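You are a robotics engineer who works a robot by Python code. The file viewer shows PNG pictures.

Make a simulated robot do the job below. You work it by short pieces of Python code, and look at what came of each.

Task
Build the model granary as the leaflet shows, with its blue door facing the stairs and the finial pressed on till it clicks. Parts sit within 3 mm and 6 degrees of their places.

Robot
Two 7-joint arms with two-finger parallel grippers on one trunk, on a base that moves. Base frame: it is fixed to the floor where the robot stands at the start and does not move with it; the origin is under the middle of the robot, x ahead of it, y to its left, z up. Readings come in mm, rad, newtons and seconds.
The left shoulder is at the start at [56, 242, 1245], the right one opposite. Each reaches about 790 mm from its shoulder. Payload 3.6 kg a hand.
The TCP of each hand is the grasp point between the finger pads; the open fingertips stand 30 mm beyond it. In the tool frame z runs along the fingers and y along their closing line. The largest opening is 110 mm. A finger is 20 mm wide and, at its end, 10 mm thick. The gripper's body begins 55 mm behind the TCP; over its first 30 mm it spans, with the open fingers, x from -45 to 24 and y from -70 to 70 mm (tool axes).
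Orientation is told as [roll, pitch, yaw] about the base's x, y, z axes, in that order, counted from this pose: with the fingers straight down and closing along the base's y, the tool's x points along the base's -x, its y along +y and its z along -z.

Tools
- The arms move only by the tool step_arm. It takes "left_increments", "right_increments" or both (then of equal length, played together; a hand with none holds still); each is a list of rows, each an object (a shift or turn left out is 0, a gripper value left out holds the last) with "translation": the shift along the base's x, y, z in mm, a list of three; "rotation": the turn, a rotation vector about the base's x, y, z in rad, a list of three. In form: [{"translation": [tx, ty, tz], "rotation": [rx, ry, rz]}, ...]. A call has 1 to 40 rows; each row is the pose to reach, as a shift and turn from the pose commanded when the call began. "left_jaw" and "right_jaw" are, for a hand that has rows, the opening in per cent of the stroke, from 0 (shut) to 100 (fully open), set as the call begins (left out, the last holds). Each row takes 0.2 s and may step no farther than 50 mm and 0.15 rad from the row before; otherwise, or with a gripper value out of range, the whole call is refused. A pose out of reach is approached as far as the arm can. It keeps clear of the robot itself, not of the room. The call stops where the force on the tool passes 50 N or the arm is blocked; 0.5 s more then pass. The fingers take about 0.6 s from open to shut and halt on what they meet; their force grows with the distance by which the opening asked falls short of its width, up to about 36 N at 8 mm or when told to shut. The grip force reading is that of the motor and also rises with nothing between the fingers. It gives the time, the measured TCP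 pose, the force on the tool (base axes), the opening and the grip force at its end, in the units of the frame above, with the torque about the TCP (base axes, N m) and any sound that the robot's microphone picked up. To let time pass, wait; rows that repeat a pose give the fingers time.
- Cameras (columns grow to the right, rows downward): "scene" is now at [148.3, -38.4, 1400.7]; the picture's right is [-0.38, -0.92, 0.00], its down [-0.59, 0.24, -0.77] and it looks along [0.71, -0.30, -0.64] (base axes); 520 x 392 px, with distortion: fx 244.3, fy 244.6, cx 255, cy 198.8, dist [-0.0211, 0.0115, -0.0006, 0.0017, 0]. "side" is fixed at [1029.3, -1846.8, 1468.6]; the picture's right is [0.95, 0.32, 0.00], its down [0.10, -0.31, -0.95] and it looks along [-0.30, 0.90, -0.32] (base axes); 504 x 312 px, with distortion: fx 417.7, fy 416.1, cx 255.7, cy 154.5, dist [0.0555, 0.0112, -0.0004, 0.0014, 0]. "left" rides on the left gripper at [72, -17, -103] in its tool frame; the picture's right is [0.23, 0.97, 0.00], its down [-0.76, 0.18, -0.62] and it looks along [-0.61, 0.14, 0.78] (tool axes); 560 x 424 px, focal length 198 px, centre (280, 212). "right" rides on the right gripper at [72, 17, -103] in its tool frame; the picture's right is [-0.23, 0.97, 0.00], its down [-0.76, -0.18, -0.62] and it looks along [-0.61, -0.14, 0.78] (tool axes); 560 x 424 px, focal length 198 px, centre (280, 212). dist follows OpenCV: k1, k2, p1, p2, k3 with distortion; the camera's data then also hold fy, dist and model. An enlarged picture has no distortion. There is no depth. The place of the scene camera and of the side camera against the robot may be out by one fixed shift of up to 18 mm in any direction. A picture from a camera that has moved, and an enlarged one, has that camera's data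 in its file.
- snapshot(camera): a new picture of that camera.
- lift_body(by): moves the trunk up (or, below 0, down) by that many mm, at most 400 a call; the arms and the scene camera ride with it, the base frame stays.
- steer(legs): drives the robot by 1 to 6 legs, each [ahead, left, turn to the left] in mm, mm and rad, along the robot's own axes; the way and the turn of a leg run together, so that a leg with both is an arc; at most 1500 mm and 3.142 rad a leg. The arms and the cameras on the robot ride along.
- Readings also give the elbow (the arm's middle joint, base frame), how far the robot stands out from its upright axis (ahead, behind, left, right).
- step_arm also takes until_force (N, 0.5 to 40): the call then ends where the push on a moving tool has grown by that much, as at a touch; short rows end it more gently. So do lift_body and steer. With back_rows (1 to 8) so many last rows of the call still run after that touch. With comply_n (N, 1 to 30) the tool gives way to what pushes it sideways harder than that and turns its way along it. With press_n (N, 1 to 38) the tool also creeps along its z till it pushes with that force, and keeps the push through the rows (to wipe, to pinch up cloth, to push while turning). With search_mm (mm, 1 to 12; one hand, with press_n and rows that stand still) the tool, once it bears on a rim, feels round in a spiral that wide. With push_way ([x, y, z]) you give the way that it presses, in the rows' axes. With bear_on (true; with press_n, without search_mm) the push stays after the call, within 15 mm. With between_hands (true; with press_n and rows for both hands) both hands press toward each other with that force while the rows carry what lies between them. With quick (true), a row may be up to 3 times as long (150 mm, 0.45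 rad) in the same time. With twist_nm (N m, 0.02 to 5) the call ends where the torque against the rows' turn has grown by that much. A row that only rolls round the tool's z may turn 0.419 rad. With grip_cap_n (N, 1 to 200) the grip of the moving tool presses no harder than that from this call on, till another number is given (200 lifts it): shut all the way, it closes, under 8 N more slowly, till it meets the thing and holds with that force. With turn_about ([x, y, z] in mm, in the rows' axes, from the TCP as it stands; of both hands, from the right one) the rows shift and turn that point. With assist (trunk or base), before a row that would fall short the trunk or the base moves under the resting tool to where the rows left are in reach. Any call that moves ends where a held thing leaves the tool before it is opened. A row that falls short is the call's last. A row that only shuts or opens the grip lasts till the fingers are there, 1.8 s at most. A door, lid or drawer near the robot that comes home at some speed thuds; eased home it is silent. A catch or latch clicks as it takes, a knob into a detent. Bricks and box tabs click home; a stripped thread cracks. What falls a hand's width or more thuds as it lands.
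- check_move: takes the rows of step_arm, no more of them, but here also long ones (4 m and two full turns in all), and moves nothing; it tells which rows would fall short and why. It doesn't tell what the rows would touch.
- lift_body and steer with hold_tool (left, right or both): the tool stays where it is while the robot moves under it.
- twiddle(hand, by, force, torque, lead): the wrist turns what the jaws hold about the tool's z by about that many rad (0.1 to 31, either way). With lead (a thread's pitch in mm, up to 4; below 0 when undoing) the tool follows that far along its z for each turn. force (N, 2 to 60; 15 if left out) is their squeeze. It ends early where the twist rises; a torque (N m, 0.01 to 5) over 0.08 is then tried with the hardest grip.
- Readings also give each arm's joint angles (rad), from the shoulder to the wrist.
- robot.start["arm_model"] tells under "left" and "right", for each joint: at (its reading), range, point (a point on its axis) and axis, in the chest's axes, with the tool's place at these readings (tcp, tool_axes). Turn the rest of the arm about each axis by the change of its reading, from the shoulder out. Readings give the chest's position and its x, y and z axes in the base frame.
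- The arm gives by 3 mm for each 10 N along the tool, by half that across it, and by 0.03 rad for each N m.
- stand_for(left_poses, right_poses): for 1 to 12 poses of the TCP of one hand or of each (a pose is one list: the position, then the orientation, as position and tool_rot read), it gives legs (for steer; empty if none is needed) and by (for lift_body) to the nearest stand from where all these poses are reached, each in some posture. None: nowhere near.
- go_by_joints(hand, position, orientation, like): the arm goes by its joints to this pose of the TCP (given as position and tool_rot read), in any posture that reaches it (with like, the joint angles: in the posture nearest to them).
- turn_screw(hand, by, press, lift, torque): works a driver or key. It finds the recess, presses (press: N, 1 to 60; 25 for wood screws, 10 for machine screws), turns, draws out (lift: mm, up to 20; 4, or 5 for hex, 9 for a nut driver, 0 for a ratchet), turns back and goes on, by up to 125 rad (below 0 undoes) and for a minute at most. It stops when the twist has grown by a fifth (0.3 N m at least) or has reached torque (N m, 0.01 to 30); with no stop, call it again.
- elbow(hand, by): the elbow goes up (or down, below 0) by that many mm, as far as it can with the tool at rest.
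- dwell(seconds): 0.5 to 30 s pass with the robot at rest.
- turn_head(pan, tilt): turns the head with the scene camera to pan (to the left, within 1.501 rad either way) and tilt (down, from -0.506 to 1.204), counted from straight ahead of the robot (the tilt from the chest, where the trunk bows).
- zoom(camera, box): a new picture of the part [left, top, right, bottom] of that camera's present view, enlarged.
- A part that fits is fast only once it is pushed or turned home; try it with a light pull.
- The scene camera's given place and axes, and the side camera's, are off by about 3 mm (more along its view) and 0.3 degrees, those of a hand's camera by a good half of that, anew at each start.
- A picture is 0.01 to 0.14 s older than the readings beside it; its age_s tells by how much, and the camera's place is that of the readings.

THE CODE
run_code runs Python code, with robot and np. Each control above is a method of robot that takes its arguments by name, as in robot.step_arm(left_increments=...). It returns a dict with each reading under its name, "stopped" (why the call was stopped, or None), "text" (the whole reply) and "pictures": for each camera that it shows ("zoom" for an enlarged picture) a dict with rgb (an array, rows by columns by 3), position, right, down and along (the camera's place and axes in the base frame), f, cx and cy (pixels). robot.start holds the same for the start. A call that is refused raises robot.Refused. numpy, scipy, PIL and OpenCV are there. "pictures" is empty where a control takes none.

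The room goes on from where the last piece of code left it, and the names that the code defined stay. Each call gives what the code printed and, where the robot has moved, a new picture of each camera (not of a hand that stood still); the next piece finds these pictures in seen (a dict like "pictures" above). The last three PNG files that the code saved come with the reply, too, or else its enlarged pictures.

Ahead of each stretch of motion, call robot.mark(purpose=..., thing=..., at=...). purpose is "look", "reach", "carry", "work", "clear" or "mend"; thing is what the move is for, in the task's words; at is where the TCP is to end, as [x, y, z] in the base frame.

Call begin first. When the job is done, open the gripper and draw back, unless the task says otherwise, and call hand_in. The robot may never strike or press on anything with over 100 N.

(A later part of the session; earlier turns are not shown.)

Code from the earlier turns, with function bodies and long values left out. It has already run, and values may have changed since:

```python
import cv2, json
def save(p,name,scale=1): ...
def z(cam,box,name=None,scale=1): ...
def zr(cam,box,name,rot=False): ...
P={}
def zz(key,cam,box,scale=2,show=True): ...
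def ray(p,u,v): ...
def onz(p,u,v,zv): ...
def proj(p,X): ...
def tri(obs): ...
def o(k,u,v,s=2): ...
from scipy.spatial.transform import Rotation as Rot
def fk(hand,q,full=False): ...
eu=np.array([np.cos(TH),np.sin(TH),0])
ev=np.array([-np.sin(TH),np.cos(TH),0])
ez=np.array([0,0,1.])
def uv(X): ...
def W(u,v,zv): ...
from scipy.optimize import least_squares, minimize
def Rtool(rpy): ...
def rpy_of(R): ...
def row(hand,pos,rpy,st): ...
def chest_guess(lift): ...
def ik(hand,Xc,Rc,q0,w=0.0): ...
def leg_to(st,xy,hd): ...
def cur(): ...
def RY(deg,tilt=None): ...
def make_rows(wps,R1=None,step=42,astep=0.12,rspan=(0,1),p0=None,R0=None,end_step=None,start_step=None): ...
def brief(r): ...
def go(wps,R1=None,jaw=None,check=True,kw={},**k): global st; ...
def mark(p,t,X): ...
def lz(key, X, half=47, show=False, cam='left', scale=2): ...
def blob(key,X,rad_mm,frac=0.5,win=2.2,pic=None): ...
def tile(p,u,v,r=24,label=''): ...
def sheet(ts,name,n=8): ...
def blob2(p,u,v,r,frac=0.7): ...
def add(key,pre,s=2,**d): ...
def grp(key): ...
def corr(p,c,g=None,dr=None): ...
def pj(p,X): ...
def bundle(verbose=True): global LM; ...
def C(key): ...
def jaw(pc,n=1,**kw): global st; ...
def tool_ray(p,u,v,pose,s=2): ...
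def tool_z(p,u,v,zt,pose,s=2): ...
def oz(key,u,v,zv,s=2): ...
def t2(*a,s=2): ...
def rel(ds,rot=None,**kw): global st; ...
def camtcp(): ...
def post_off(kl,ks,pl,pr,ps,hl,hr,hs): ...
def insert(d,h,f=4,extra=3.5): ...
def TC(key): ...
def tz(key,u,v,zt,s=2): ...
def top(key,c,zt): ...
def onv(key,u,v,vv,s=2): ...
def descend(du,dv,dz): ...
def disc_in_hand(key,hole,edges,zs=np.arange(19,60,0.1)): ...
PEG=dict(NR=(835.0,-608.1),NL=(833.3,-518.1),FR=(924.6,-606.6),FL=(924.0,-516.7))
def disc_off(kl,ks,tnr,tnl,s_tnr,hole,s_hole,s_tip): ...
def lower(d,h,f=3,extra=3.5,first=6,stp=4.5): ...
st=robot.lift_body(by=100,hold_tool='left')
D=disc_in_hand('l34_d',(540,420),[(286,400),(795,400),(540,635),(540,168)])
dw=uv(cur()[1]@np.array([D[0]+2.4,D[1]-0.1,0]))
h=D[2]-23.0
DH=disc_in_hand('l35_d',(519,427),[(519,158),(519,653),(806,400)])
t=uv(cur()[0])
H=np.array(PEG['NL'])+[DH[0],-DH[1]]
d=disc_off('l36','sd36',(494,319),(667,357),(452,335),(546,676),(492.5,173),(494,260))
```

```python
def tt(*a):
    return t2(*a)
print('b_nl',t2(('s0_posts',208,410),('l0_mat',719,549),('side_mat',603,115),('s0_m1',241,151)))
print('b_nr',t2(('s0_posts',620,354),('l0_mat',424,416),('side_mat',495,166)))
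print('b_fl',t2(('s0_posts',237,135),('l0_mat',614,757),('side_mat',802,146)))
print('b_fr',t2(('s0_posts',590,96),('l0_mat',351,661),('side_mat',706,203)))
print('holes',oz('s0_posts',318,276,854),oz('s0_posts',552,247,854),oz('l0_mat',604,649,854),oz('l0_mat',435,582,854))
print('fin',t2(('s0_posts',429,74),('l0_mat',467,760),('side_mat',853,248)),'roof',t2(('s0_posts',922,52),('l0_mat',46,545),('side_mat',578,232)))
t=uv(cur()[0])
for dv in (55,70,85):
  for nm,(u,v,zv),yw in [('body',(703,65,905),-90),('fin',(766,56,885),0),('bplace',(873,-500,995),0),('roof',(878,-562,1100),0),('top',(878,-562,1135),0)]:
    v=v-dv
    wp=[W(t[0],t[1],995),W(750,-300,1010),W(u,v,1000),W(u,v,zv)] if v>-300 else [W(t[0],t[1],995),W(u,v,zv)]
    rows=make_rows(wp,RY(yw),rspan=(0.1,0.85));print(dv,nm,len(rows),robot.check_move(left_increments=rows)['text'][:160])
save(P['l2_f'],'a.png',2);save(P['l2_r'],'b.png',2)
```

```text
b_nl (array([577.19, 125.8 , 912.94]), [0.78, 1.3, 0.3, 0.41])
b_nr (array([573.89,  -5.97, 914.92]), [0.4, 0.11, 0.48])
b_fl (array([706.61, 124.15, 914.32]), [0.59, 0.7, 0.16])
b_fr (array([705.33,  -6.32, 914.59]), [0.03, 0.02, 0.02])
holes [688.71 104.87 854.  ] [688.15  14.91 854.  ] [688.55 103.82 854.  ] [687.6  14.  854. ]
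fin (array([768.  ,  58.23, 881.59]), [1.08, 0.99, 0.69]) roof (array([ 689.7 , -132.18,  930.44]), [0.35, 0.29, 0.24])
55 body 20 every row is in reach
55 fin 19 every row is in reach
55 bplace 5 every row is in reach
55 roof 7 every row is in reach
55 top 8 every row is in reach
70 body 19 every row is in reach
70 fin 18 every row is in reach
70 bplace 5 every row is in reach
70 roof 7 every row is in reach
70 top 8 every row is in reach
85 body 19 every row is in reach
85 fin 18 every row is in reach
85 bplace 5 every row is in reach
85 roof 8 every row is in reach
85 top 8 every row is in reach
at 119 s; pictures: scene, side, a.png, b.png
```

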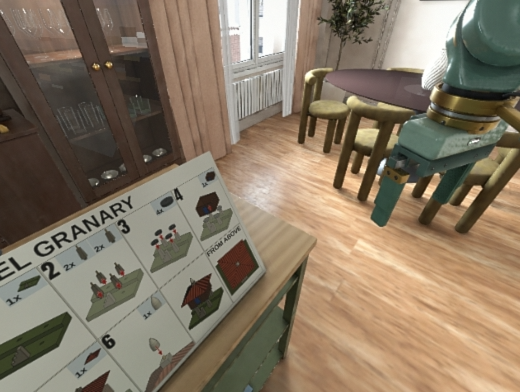

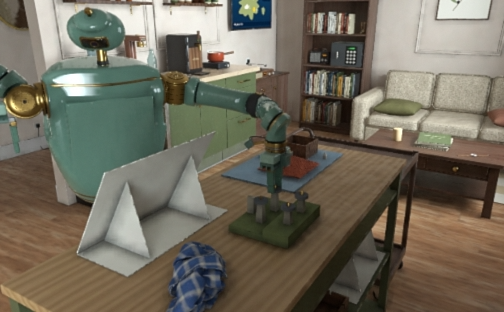

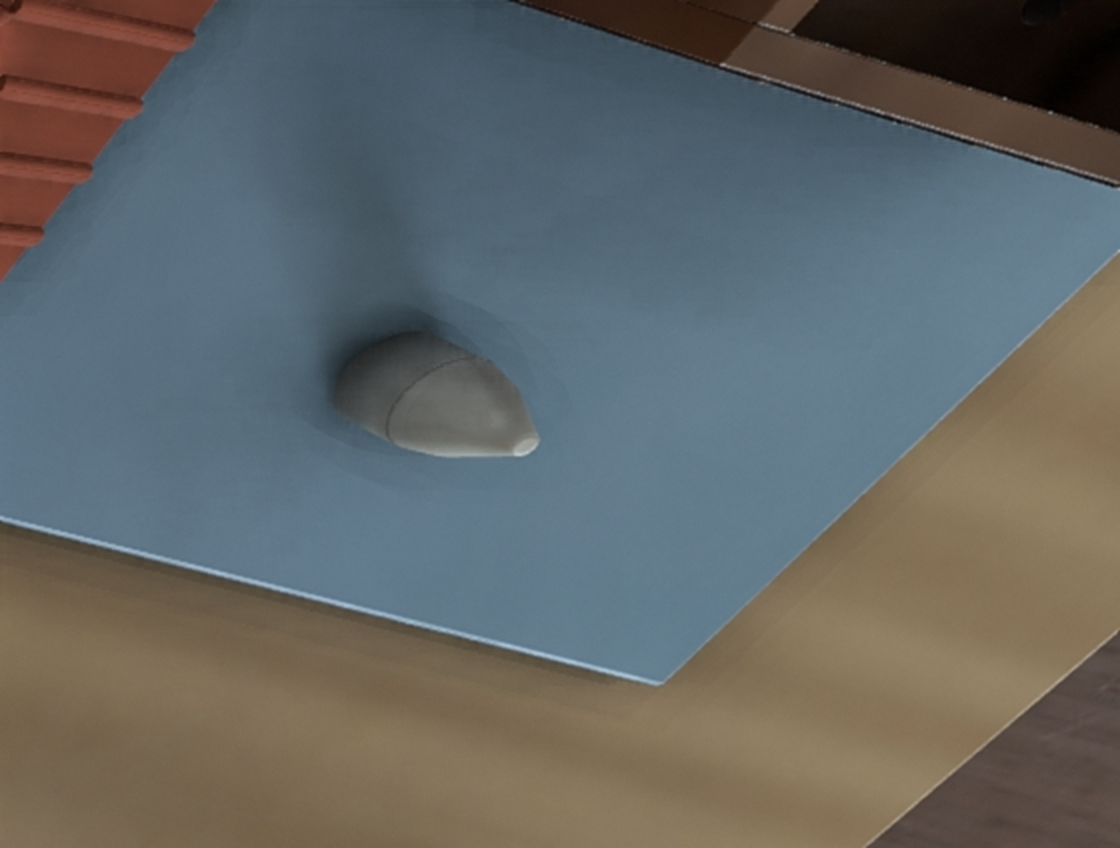

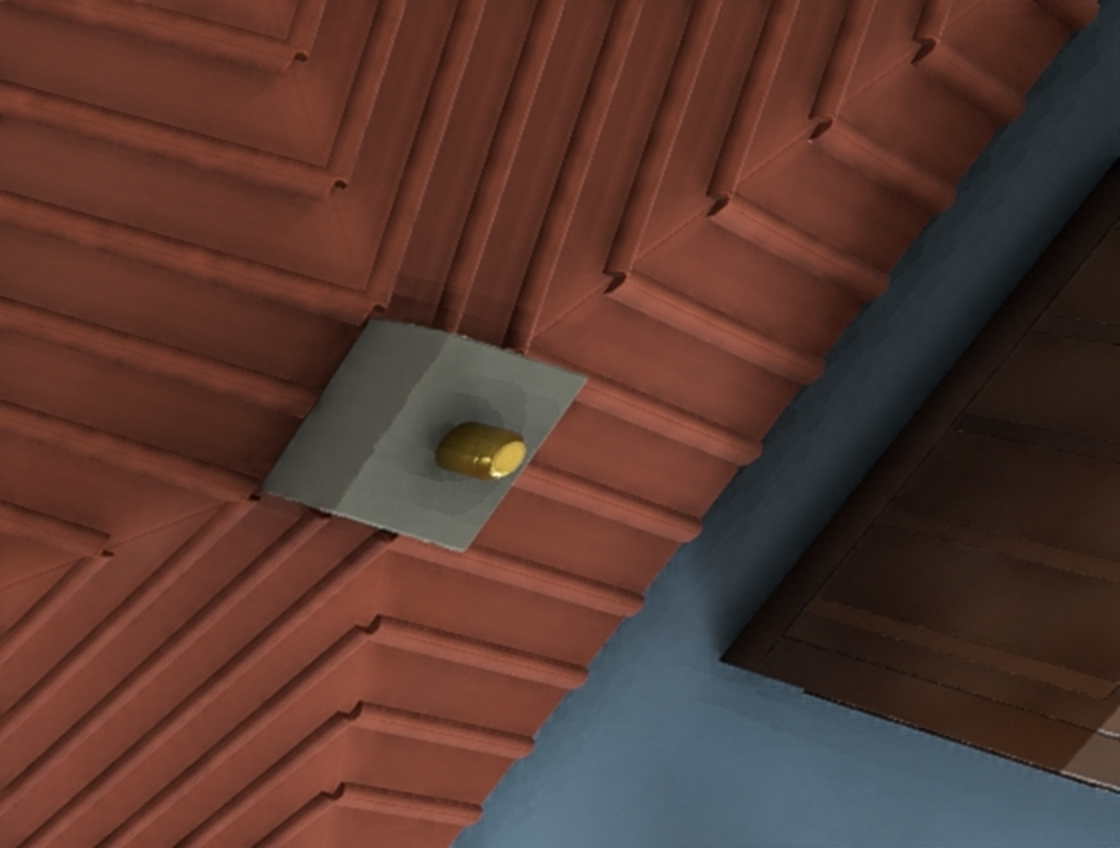

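```python
t=uv(cur()[0])
mark('clear','last disc',W(815,-420,1010))
jaw(51)
go([W(t[0],t[1],982),W(t[0]-1,t[1]+8,999),W(815,-420,1015)],RY(-12),rspan=(0.3,1),end_step=10,start_step=12)
lz('l38',W(879,-562,940),half=90,show=True);lz('sd38',W(879,-562,930),half=42,cam='side',show=True)
for k,v in PEG.items(): lz('l38_'+k,W(*v,940))
mark('reach','granary body',W(812,-350,1015))
x,y,h=st['robot x, y, heading'];leg=leg_to(st,np.array([x,y,0])+W(-3,70,0),h);print(leg)
st=robot.steer(legs=[leg]);brief(st);print(st['robot x, y, heading'],uv([*st['robot x, y, heading'][:2],0]))
for k,v in PEG.items(): lz('l39_'+k,W(*v,940))
```

```text
t 120.0 stopped None | uv [ 830.84 -517.23  958.6 ] rot [-0.23 -0.11  0.93] F [1.25 0.38 0.5 ] M [ 0.01  0.02 -0.01] gap 55.5 0.1
   q [ 1.4   0.96 -1.23  1.44  2.04 -1.99  1.62] elbow [ 639.1  -299.16 1136.1 ] chest [ 218.93 -617.45 1192.9 ]
    left joints allow a turn about the tool's z of: [4.887, -1.396]
6 rows
t 121.8 stopped None | uv [ 815.96 -419.13 1014.  ] rot [  0.    -0.06 -12.31] F [-0.47 -0.21 -0.5 ] M [ 0.   -0.01  0.  ] gap 55.5 0.0
   q [ 1.45  1.23 -1.18  1.58  2.21 -2.12  1.35] elbow [ 603.01 -227.38 1167.2 ] chest [ 219.05 -617.53 1192.9 ]
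    left joints allow a turn about the tool's z of: [4.712, -1.745]
[-36.30249133009392, 59.92603043109437, 0.0]
t 123.5 stopped None | uv [ 810.71 -347.88 1015.8 ] rot [  0.17   0.   -12.08] F [-0.51 -0.01 -0.1 ] M [0.   0.03 0.  ] gap 55.5 0.1
   q [ 1.45  1.23 -1.18  1.58  2.21 -2.12  1.35] elbow [ 597.21 -154.09 1167.1 ] chest [ 214.46 -546.95 1191.8 ]
[51.6, -547.8, -0.723] [ 168.94 -523.65    0.  ]
at 123 s; pictures: scene, right, left, side, l38.png, sd38.png
```

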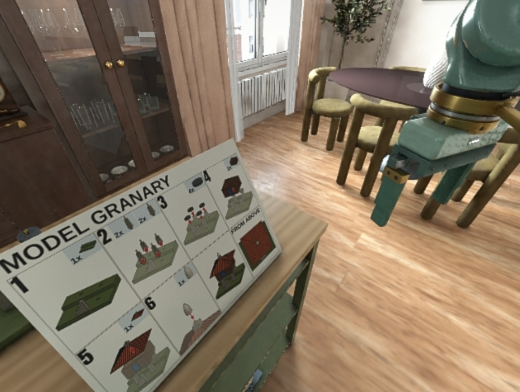

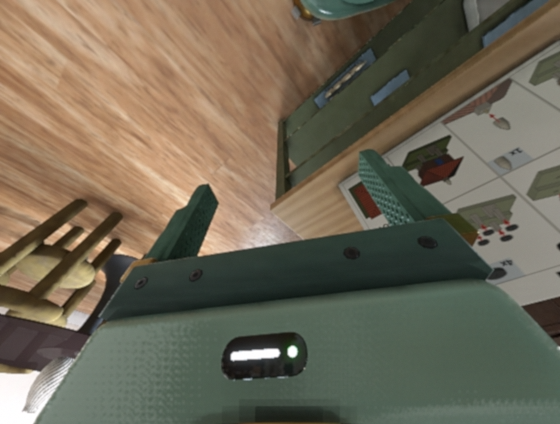

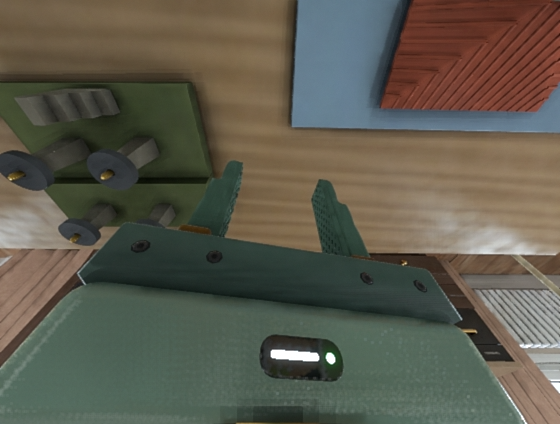

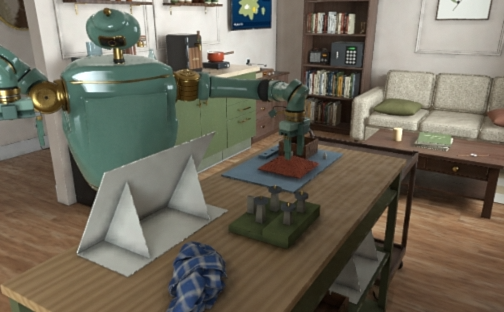

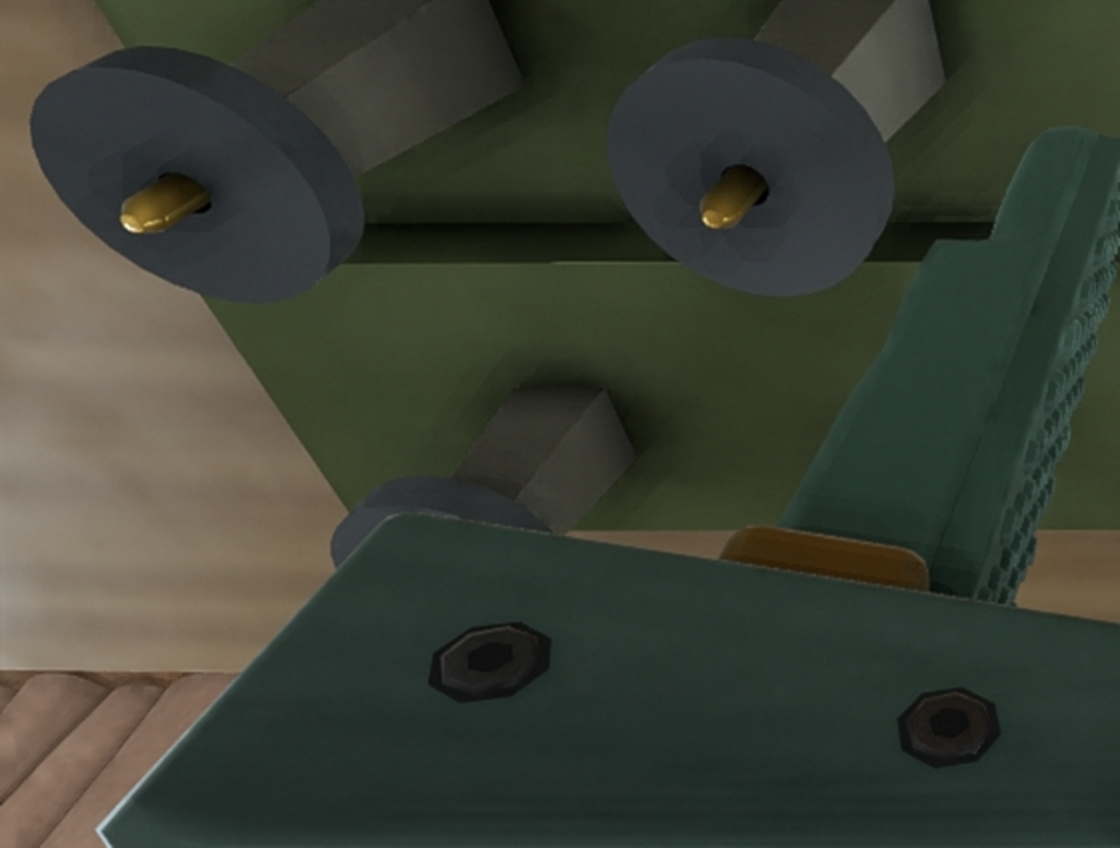

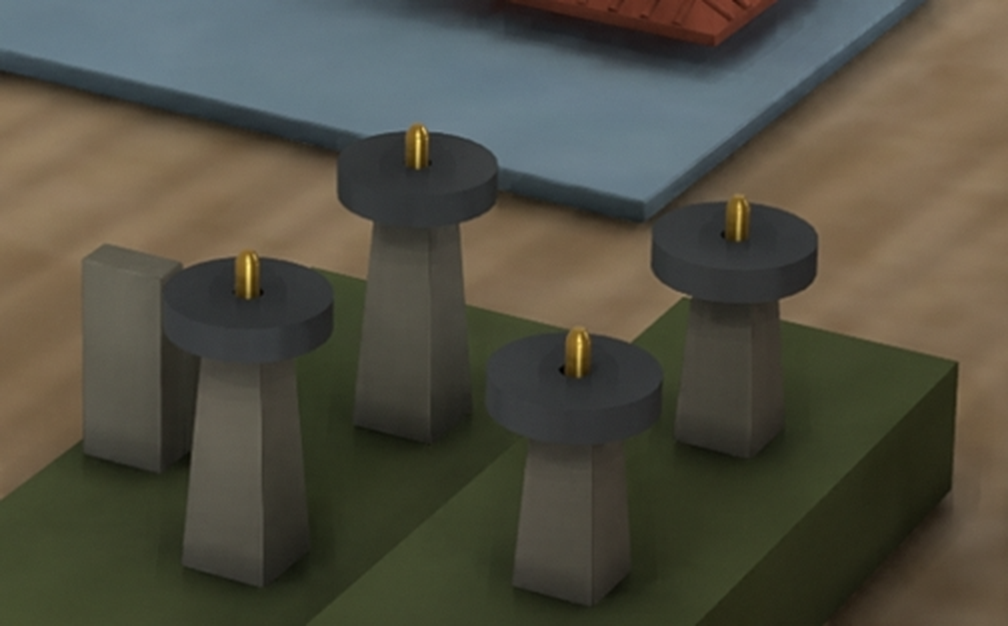

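```python
G=W(703,68.5,906)
mark('reach','granary body',G)
go([W(760,-150,1015),W(715,25,1000),W(704,66,975),W(703,68.5,958)],RY(-90.6),jaw=28,rspan=(0,0.88),end_step=5,start_step=14)
lz('l40',W(665,70,880),half=130,show=True);lz('l40_door',W(641,125,885),half=60,show=True);lz('l40_f',W(768,58,865),half=47)
```

```text
16 rows
t 127.0 stopped None | uv [704.14  69.55 955.5 ] rot [ -0.17  -0.11 -90.63] F [-0.87  0.22 -0.2 ] M [0.03 0.01 0.02] gap 30.9 0.1
   q [ 1.49  1.85 -1.64  1.06  2.25 -1.62 -1.41] elbow [ 444.72  -45.63 1202.2 ] chest [ 214.11 -546.72 1194.9 ]
    left joints allow a turn about the tool's z of: [1.571, -4.712]
at 127 s; pictures: scene, left, side, l40.png, l40_door.png
```

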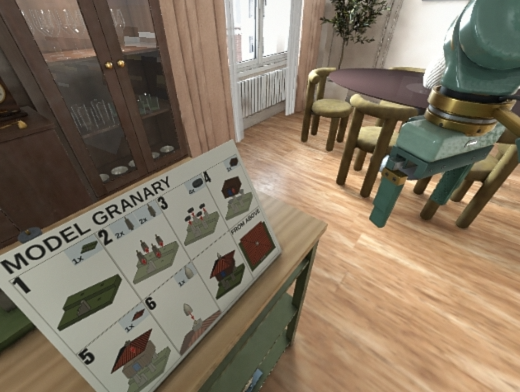

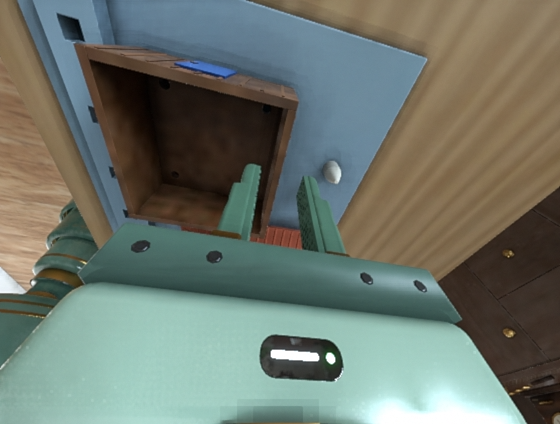

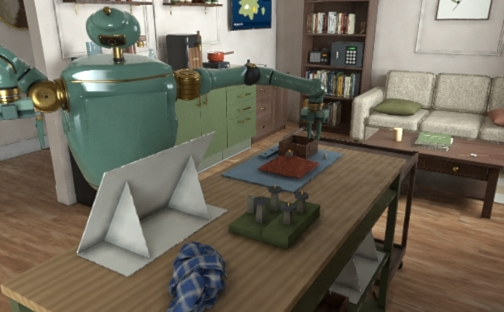

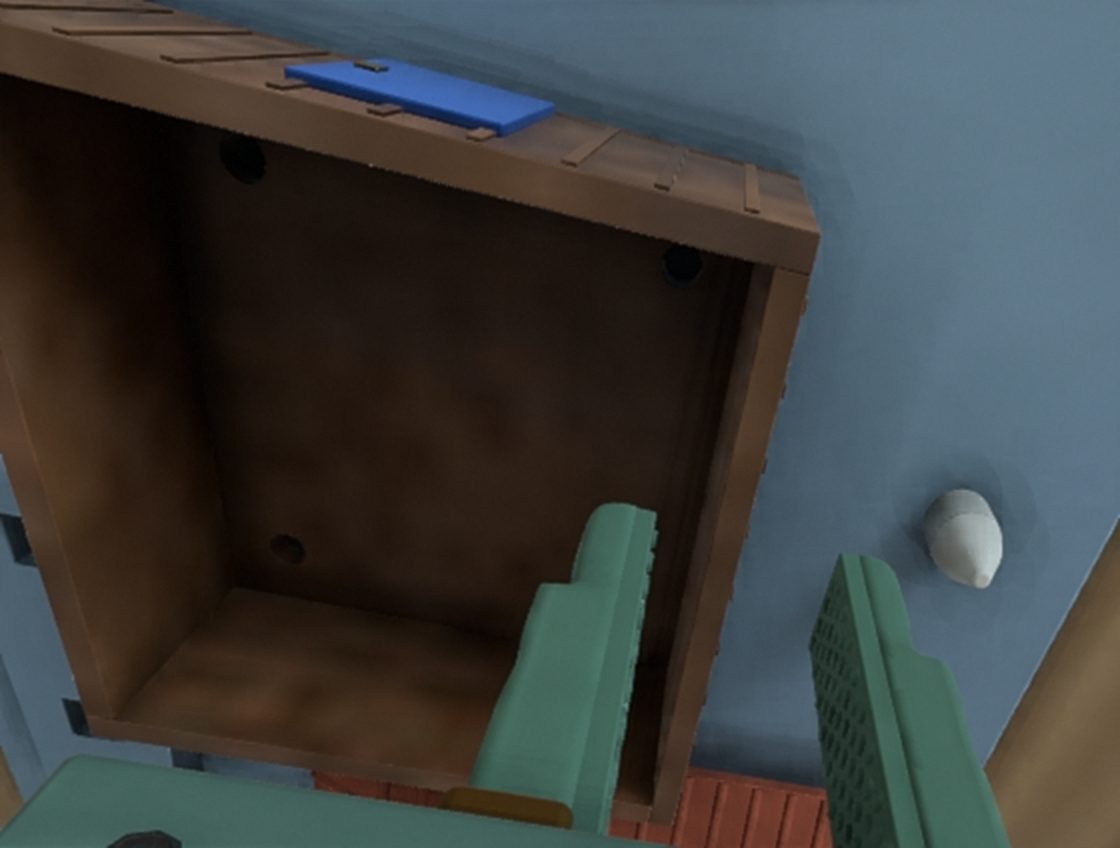

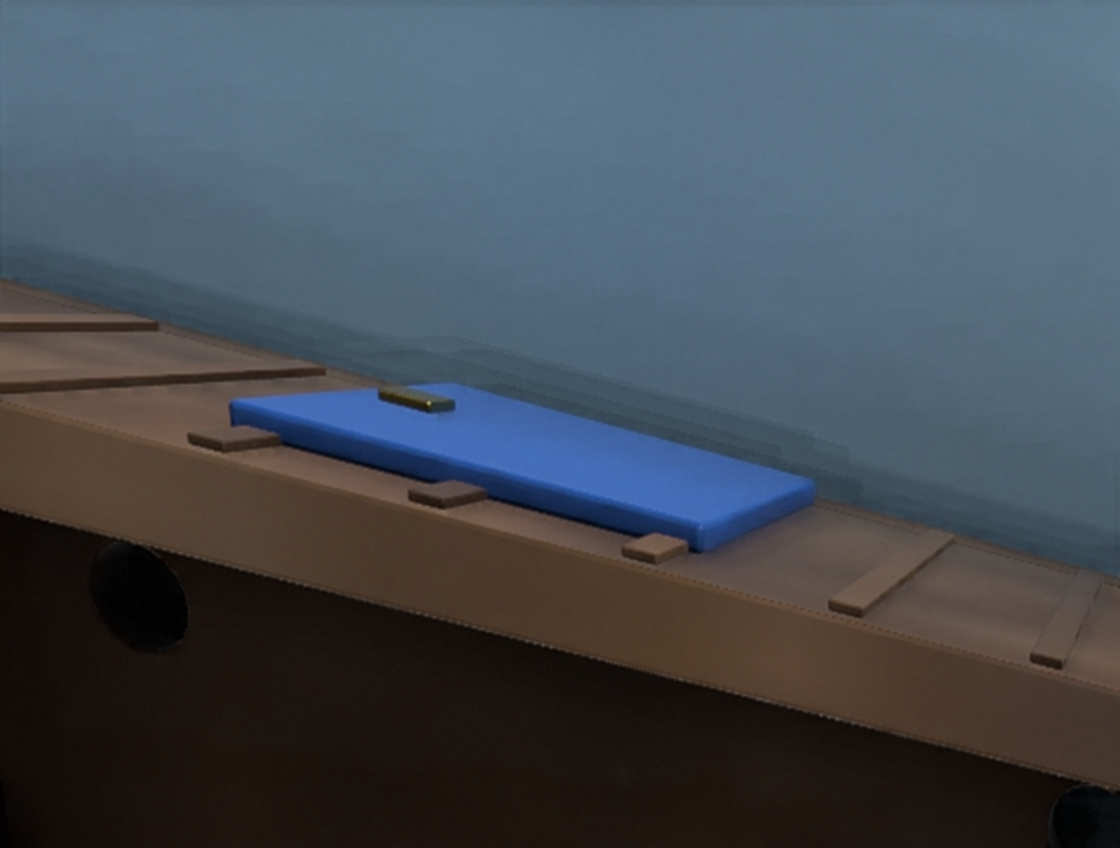

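```python
zt=955.5-914.4
for nm,a in dict(ofl=(820,234),ifl=(775,266),ofr=(674,824),ifr=(652,807),onr=(88,738),inr=(113,720)).items(): print(nm,tz('l40',*a,zt))
for zf in (852,854,856,858):
    print(zf,[tz('l40',*a,955.5-zf)[:2] for a in [(683,266),(242,159),(288,548),(236,588)]])
print('bottom',tz('l40',800,178,955.5-848.2),camtcp())
print('hole r',np.linalg.norm(tz('l40',663,266,100)-tz('l40',703,266,100))/2)
```

```text
ofl [52.2   0.26 41.1 ]
ifl [46.45 -5.25 41.1 ]
ofr [-78.12   1.68  41.1 ]
ifr [-73.56  -4.49  41.1 ]
onr [ -80.5  -130.73   41.1 ]
inr [ -73.65 -124.16   41.1 ]
852 [array([ 30.53, -19.86]), array([  29.56, -111.75]), array([ -61.32, -110.99]), array([ -77.61, -126.3 ])]
854 [array([ 30.94, -19.83]), array([  29.98, -110.84]), array([ -60.03, -110.09]), array([ -76.16, -125.25])]
856 [array([ 31.35, -19.81]), array([  30.39, -109.93]), array([ -58.74, -109.18]), array([ -74.71, -124.2 ])]
858 [array([ 31.76, -19.78]), array([  30.81, -109.02]), array([ -57.45, -108.28]), array([ -73.26, -123.15])]
bottom [ 51.93   1.09 107.3 ] [703.99  69.51 955.19]
hole r 4.325553092771769
at 127 s; pictures: none, as the robot has not moved
```

```python
rel([(-1.2,-4,-10),(-2.2,-8,-24),(-2.2,-9,-37),(-2.2,-9,-45),(-2.2,-9,-49)],rot=[0,0,np.radians(0.55)])
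jaw(0)
lz('l41',W(655,70,880),half=170,show=True)
```

```text
t 128.4 stopped None | uv [701.24  60.92 908.9 ] rot [ -0.17   0.06 -89.94] F [0.58 0.64 0.3 ] M [ 0.02 -0.05 -0.05] gap 30.9 0.1
   q [ 1.5   1.83 -1.81  1.08  2.25 -1.44 -1.46] elbow [ 449.16  -47.2  1193.9 ] chest [ 216.04 -546.19 1192.  ]
    left joints allow a turn about the tool's z of: [1.571, -4.712]
t 129.2 stopped None | uv [701.94  60.97 909.3 ] rot [ -0.06   0.06 -89.94] F [-0.66  0.67  1.4 ] M [ 0.03 -0.09 -0.03] gap 5.7 36.2
   q [ 1.5   1.83 -1.8   1.08  2.25 -1.44 -1.46] elbow [ 449.16  -47.2  1193.9 ] chest [ 215.77 -546.35 1192.  ]
    left joints allow a turn about the tool's z of: [1.571, -4.712]
at 129 s; pictures: scene, left, side, l41.png
```

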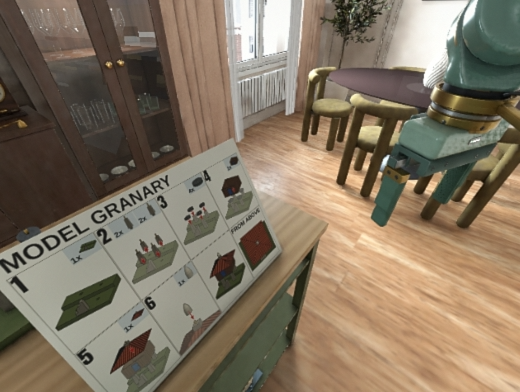

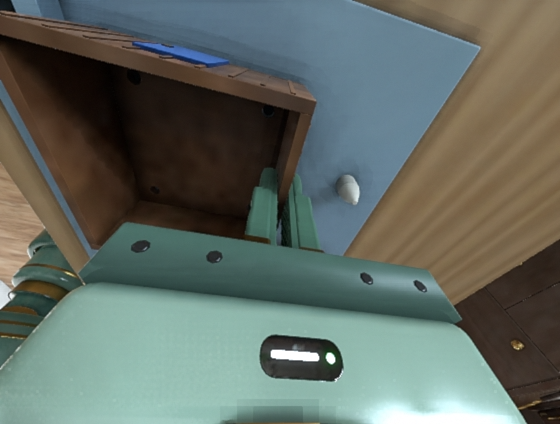

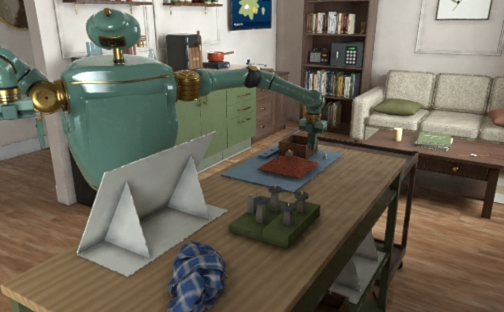

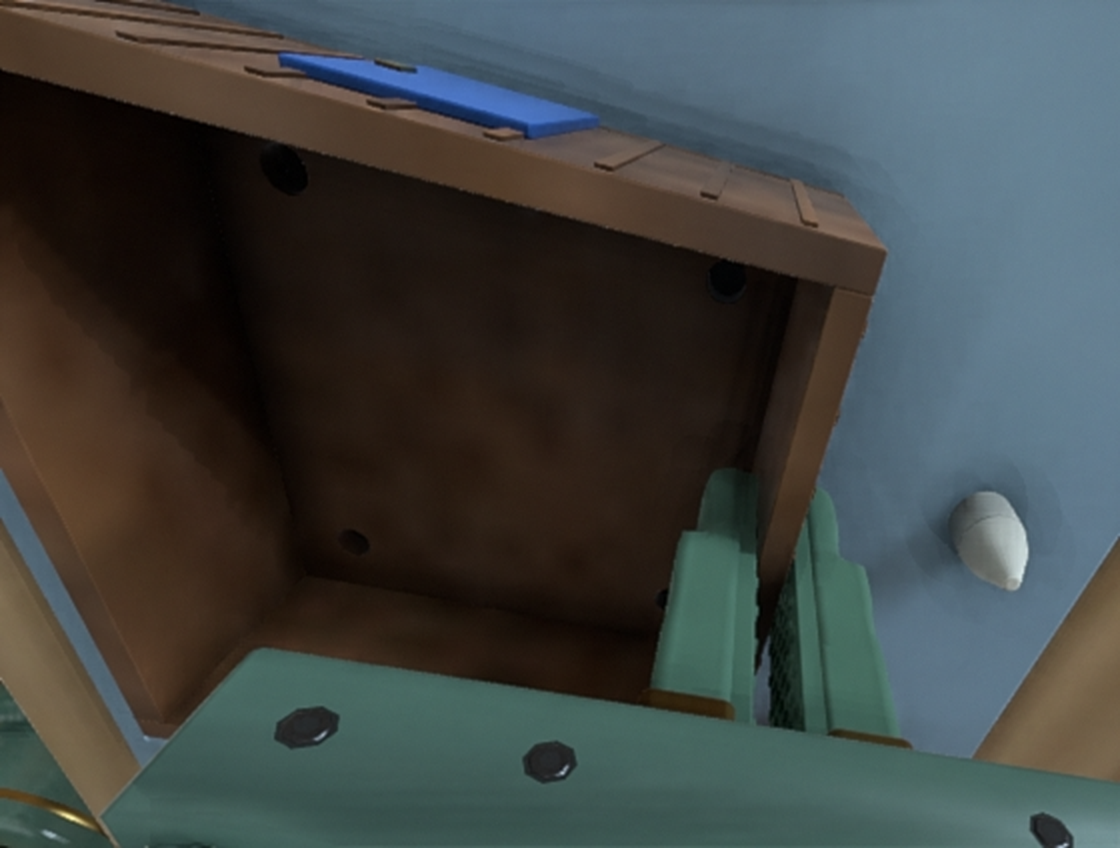

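```python
hs=np.array([tz('l41',*a,53.3) for a in [(727,281),(285,168),(354,542)]]);print(hs,(hs[0]+hs[2])/2)
def crop(key,X,r=40,sc=3):
    c=proj(C(key),X)[0];a=cv2.getRectSubPix(P[key]['rgb'],(2*r+1,2*r+1),(float(c[0]),float(c[1])))
    a=cv2.resize(a,None,fx=sc,fy=sc,interpolation=cv2.INTER_CUBIC);return a,c
def gold_tip(key,X):
    p=C(key);a=P[key]['rgb'].astype(float);c=proj(p,X)[0];c2=proj(p,X-6*ez)[0]
    return c
ts=[]
for key,nm in [('l38_NR','NR'),('l38_NL','NL'),('l39_NR','NR'),('l39_NL','NL'),('l39_FR','FR'),('l36_F','FR'),('l36_F','FL'),('l36_NR','NR'),('sd38','NR'),('sd38','NL'),('sd38','FR'),('sd38','FL')]:
    X=W(*PEG[nm],946);r=40 if key[0]=='l' else 20;sc=3 if key[0]=='l' else 243/41
    a,c=crop(key,X,r,sc);a=cv2.resize(a,(243,243));cv2.drawMarker(a,(121,121),(255,0,0),cv2.MARKER_CROSS,15,1);cv2.putText(a,key+' '+nm,(2,14),0,.5,(255,255,0),1);ts.append(a)
sheet(ts,'a.png',4)
```

```text
[[  39.75  -18.03   53.3 ]
 [  39.91 -107.83   53.3 ]
 [ -50.18 -108.19   53.3 ]] [ -5.22 -63.11  53.3 ]
at 129 s; pictures: a.png
```

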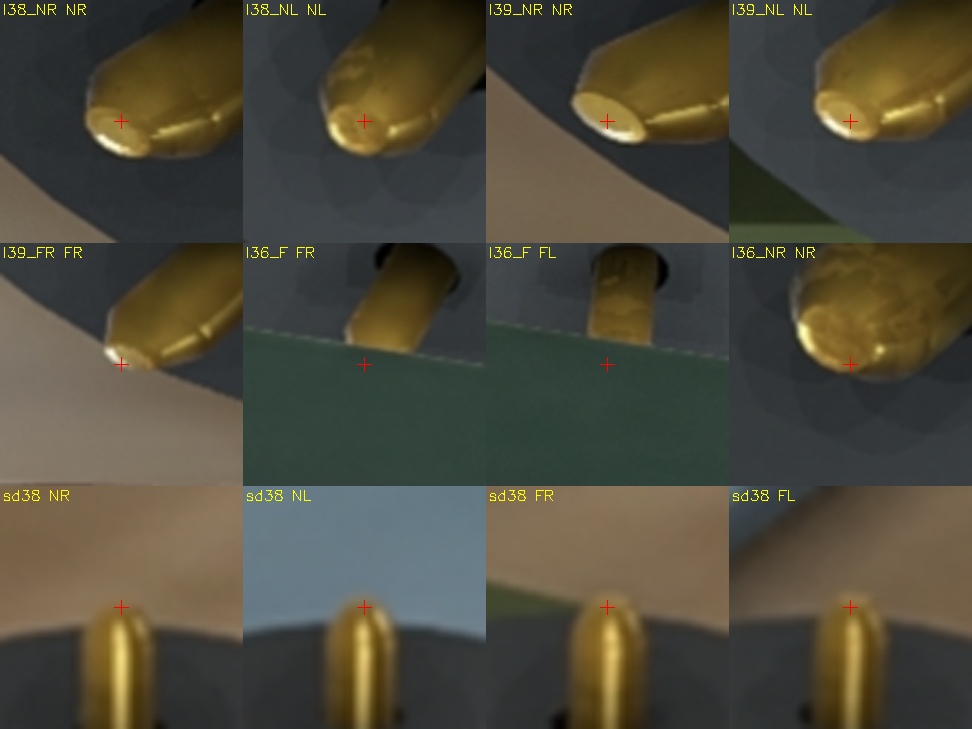

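```python
t=uv(cur()[0]);H=np.array([873.1,-499.4])
mark('carry','granary body',W(*H,996))
go([W(t[0],t[1],945),W(t[0]+1,t[1]-2,995),W(720,15,1032),W(790,-200,1042),W(855,-420,1040),W(H[0]-1,H[1]+4,1032),W(*H,1020)],RY(0.85),rspan=(0.15,0.88),step=36,astep=0.1,end_step=4,start_step=8)
print(camtcp())
lz('l42',W(850,-540,970),half=170,show=True);lz('sd42',W(879,-562,955),half=42,cam='side',show=True);lz('l42_b',W(830,-450,880),half=100,show=True)
```

```text
25 rows
t 134.8 stopped None | uv [ 871.29 -500.07 1018.9 ] rot [-0.06  0.    0.64] F [ 0.52  0.42 -2.5 ] M [0.1  0.01 0.  ] gap 5.7 35.3
   q [ 1.53  0.69 -1.15  1.07  2.08 -2.21  1.62] elbow [ 654.8  -310.84 1160.4 ] chest [ 214.78 -547.9  1194.5 ]
    left joints allow a turn about the tool's z of: [4.887, -1.571]
[ 870.94 -499.7  1016.98]
at 135 s; pictures: scene, left, side, l42.png, sd42.png, l42_b.png
```

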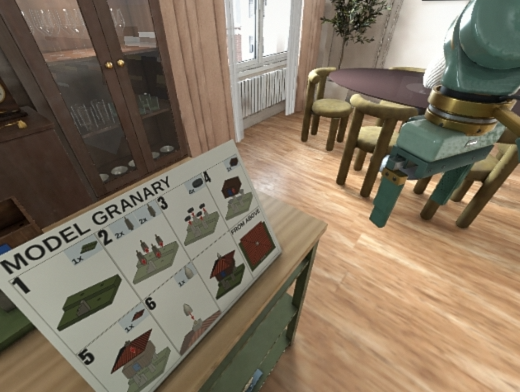

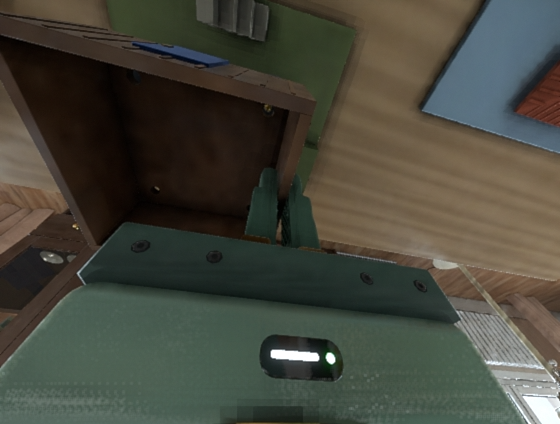

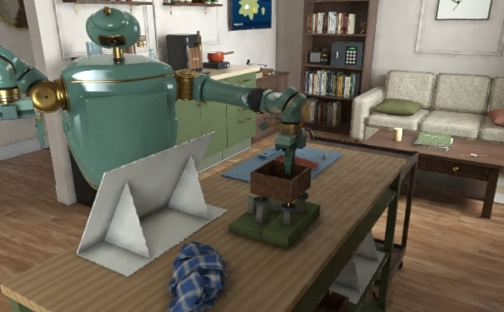

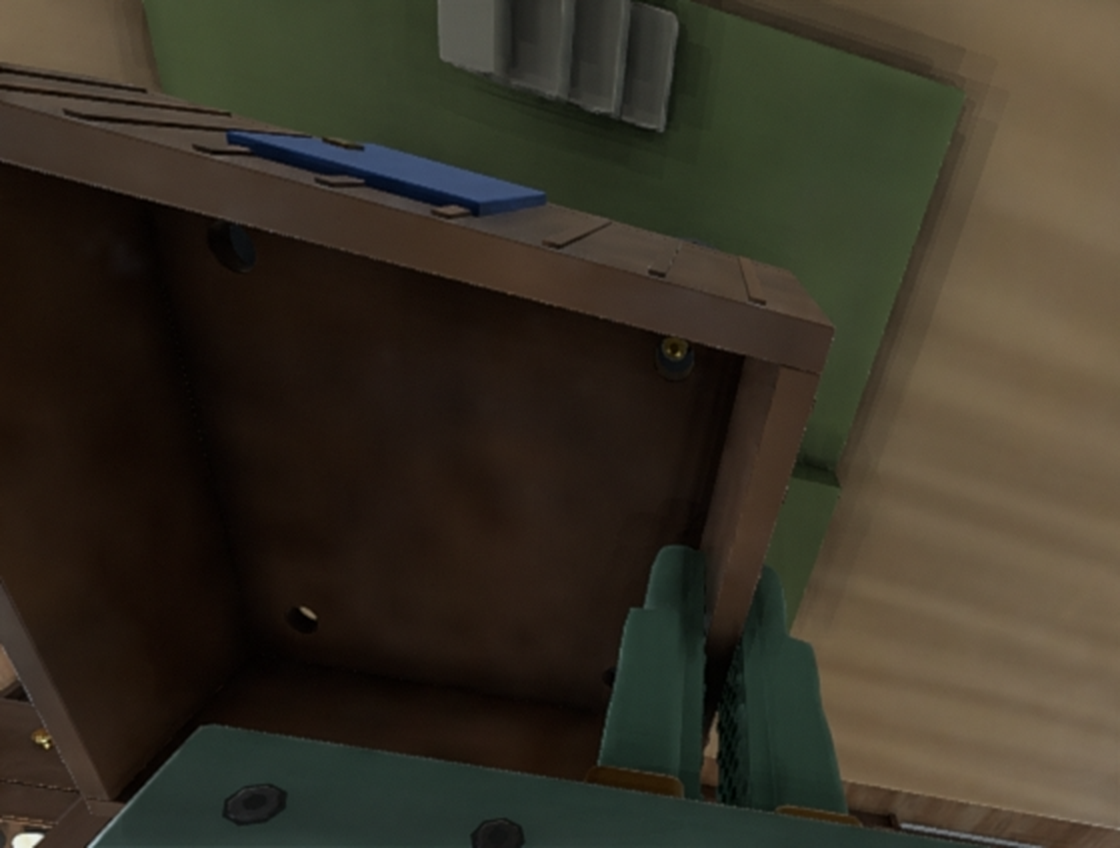

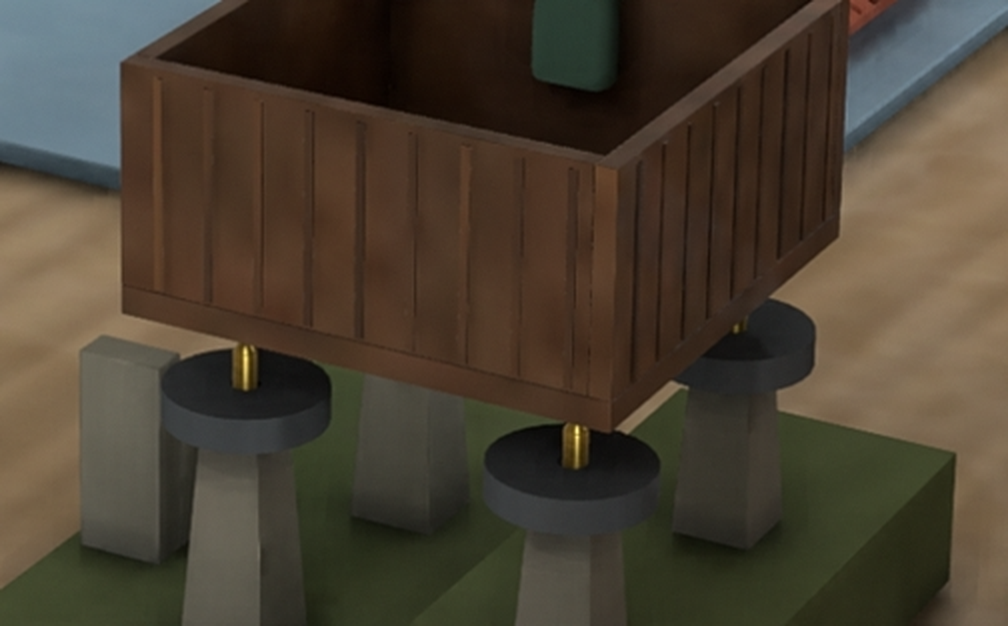

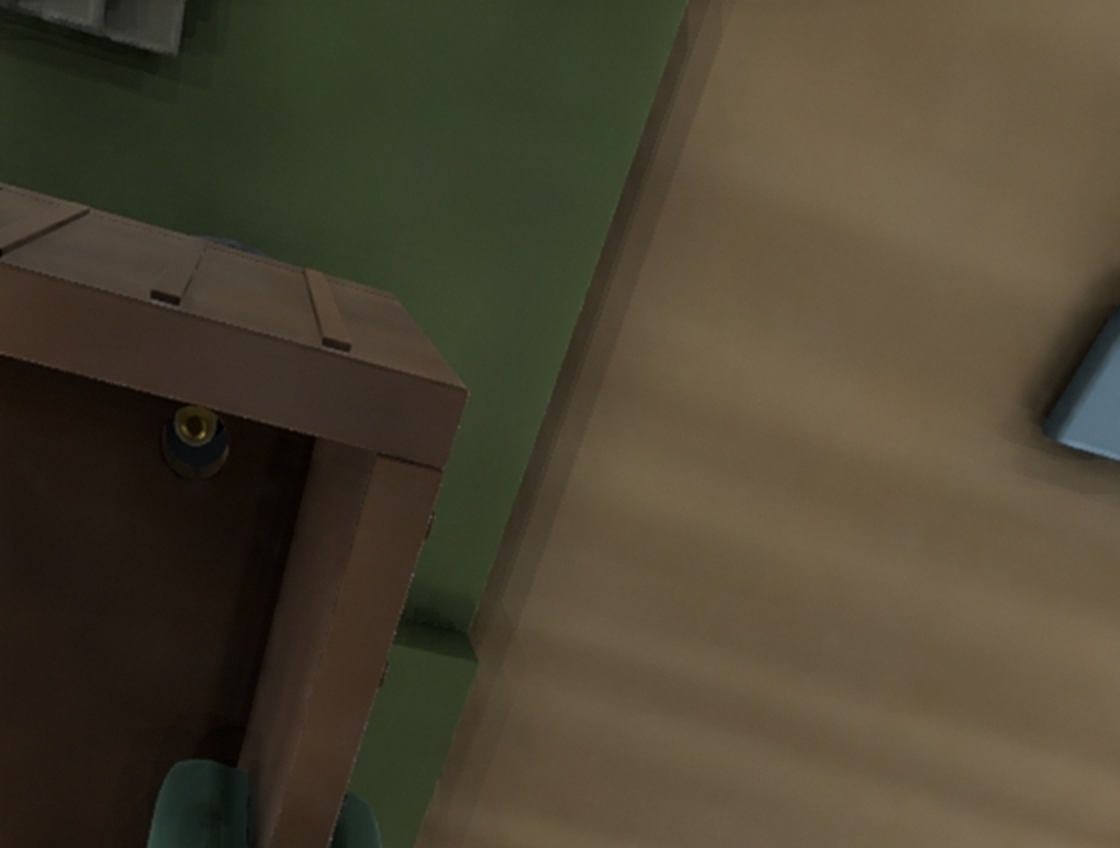

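```python
lz('l42_h',W(833,-518,962),half=47,show=True)
a_,b_=65.2,59.2
BM=dict(otnl=(-a_,a_,66),itnl=(-b_,b_,66),obnl=(-a_,a_,0),hNL=(-45,45,8),hNR=(-45,-45,8),hFR=(45,-45,8),itfr=(b_,-b_,66),otnr=(-a_,-a_,66),otfr=(a_,-a_,66),obnr=(-a_,-a_,0),obfr=(a_,-a_,0),obfl=(a_,a_,0),itnr=(-b_,-b_,66),otfl=(a_,a_,66))
UV=np.array([eu,ev,ez]).T
def fit(model,obs,x0,camf=C,frame=UV):
    cams={k:camf(k) for k in obs}
    def f(x):
        R=Rot.from_rotvec(np.radians(x[3:6])).as_matrix()
        return np.concatenate([pj(cams[k],frame@(x[:3]+R@np.array(model[n],float)))[0]-((np.array(a)+.5)/2-.5) for k,dd in obs.items() for n,a in dd.items()])
    r=least_squares(f,np.array(x0,float));print('fit',r.x,'rms',round(float(np.sqrt((r.fun**2).mean())),2),'max',round(float(abs(r.fun).max()),2));return r.x
o42=dict(otnl=(833,328),itnl=(778,365),obnl=(791,271),hNL=(675,359),hNR=(232,246),hFR=(303,619),itfr=(106,800))
o41=dict(otnl=(886,251),itnl=(833,287),obnl=(845,194),hNL=(727,281),hNR=(285,168),hFR=(354,542),itfr=(162,723))
s42=dict(otnr=(121,62),otfr=(616,168),obnr=(122,312),obfr=(611,432),obfl=(838,238),itnr=(153,58))
F=np.diag([-1,1,-1.])
fit(BM,{'l41':o41},[5,-63,-61,0,0,0],TC,F);fit(BM,{'l42':o42},[5,-63,-61,0,0,0],TC,F)
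fit(BM,{'l42':o42},[879,-562,958,0,0,0]);fit(BM,{'sd42':s42},[879,-562,958,0,0,0]);xb=fit(BM,{'l42':o42,'sd42':s42},[879,-562,958,0,0,0])
print('peg',oz('l42_b',195,426,946),'hole',oz('l42_b',195,443,xb[2]+8))
```

```text
fit [  4.79 -62.47 -59.87   0.47  -0.39  -0.14] rms 0.68 max 1.4
fit [  4.84 -62.57 -59.5    0.74  -0.46  -0.16] rms 0.79 max 1.28
fit [ 876.78 -561.93  957.59    0.77   -0.54    0.56] rms 0.79 max 1.28
fit [ 881.12 -569.93  959.8     0.3    -0.21    0.62] rms 0.71 max 1.47
fit [ 877.03 -562.33  956.35    0.29   -0.46    0.51] rms 1.19 max 3.11
peg [ 833.49 -518.49  946.  ] hole [ 831.74 -518.    964.35]
at 135 s; pictures: l42_h.png
```

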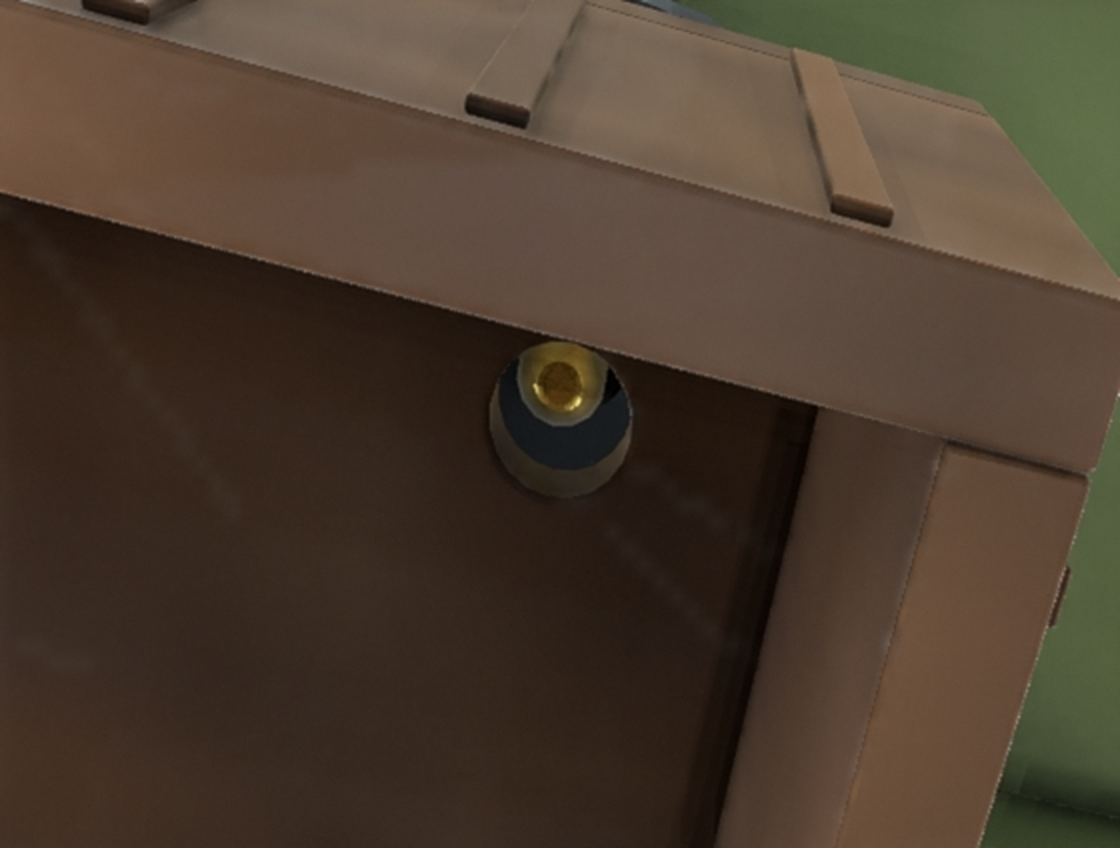

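```python
cu,cv_=1.8,-0.2
rel([(cu*.7,cv_*.7,-2.5)]+[(cu,cv_,-zv) for zv in (5.5,8.5,11.5,14.5,17.5,20,22.5,25)],rot=[0,0,np.radians(0.33)],until_force=4)
lz('l43',W(850,-540,950),half=170,show=True);lz('sd43',W(879,-562,955),half=42,cam='side',show=True)
```

```text
t 137.4 stopped stopped in row 9 (left hand): the force on the tool changed by as much as was asked; the commanded pose now lies on the row's line, as far along as the tool got | uv [ 873.56 -499.67  997.6 ] rot [-0.06  0.    0.98] F [-0.25 -0.26 -1.  ] M [ 0.06  0.09 -0.03] gap 5.7 35.8
   q [ 1.49  0.68 -1.13  1.04  2.02 -2.15  1.57] elbow [ 656.29 -312.46 1149.  ] chest [ 214.46 -547.87 1194.5 ]
    left joints allow a turn about the tool's z of: [4.712, -1.571] | stopped in row 9 (left hand): the force on the tool changed by as much as was asked; the commanded pose now lies on the row's line, as far along as the tool got
at 137 s; pictures: scene, left, side, l43.png, sd43.png
```

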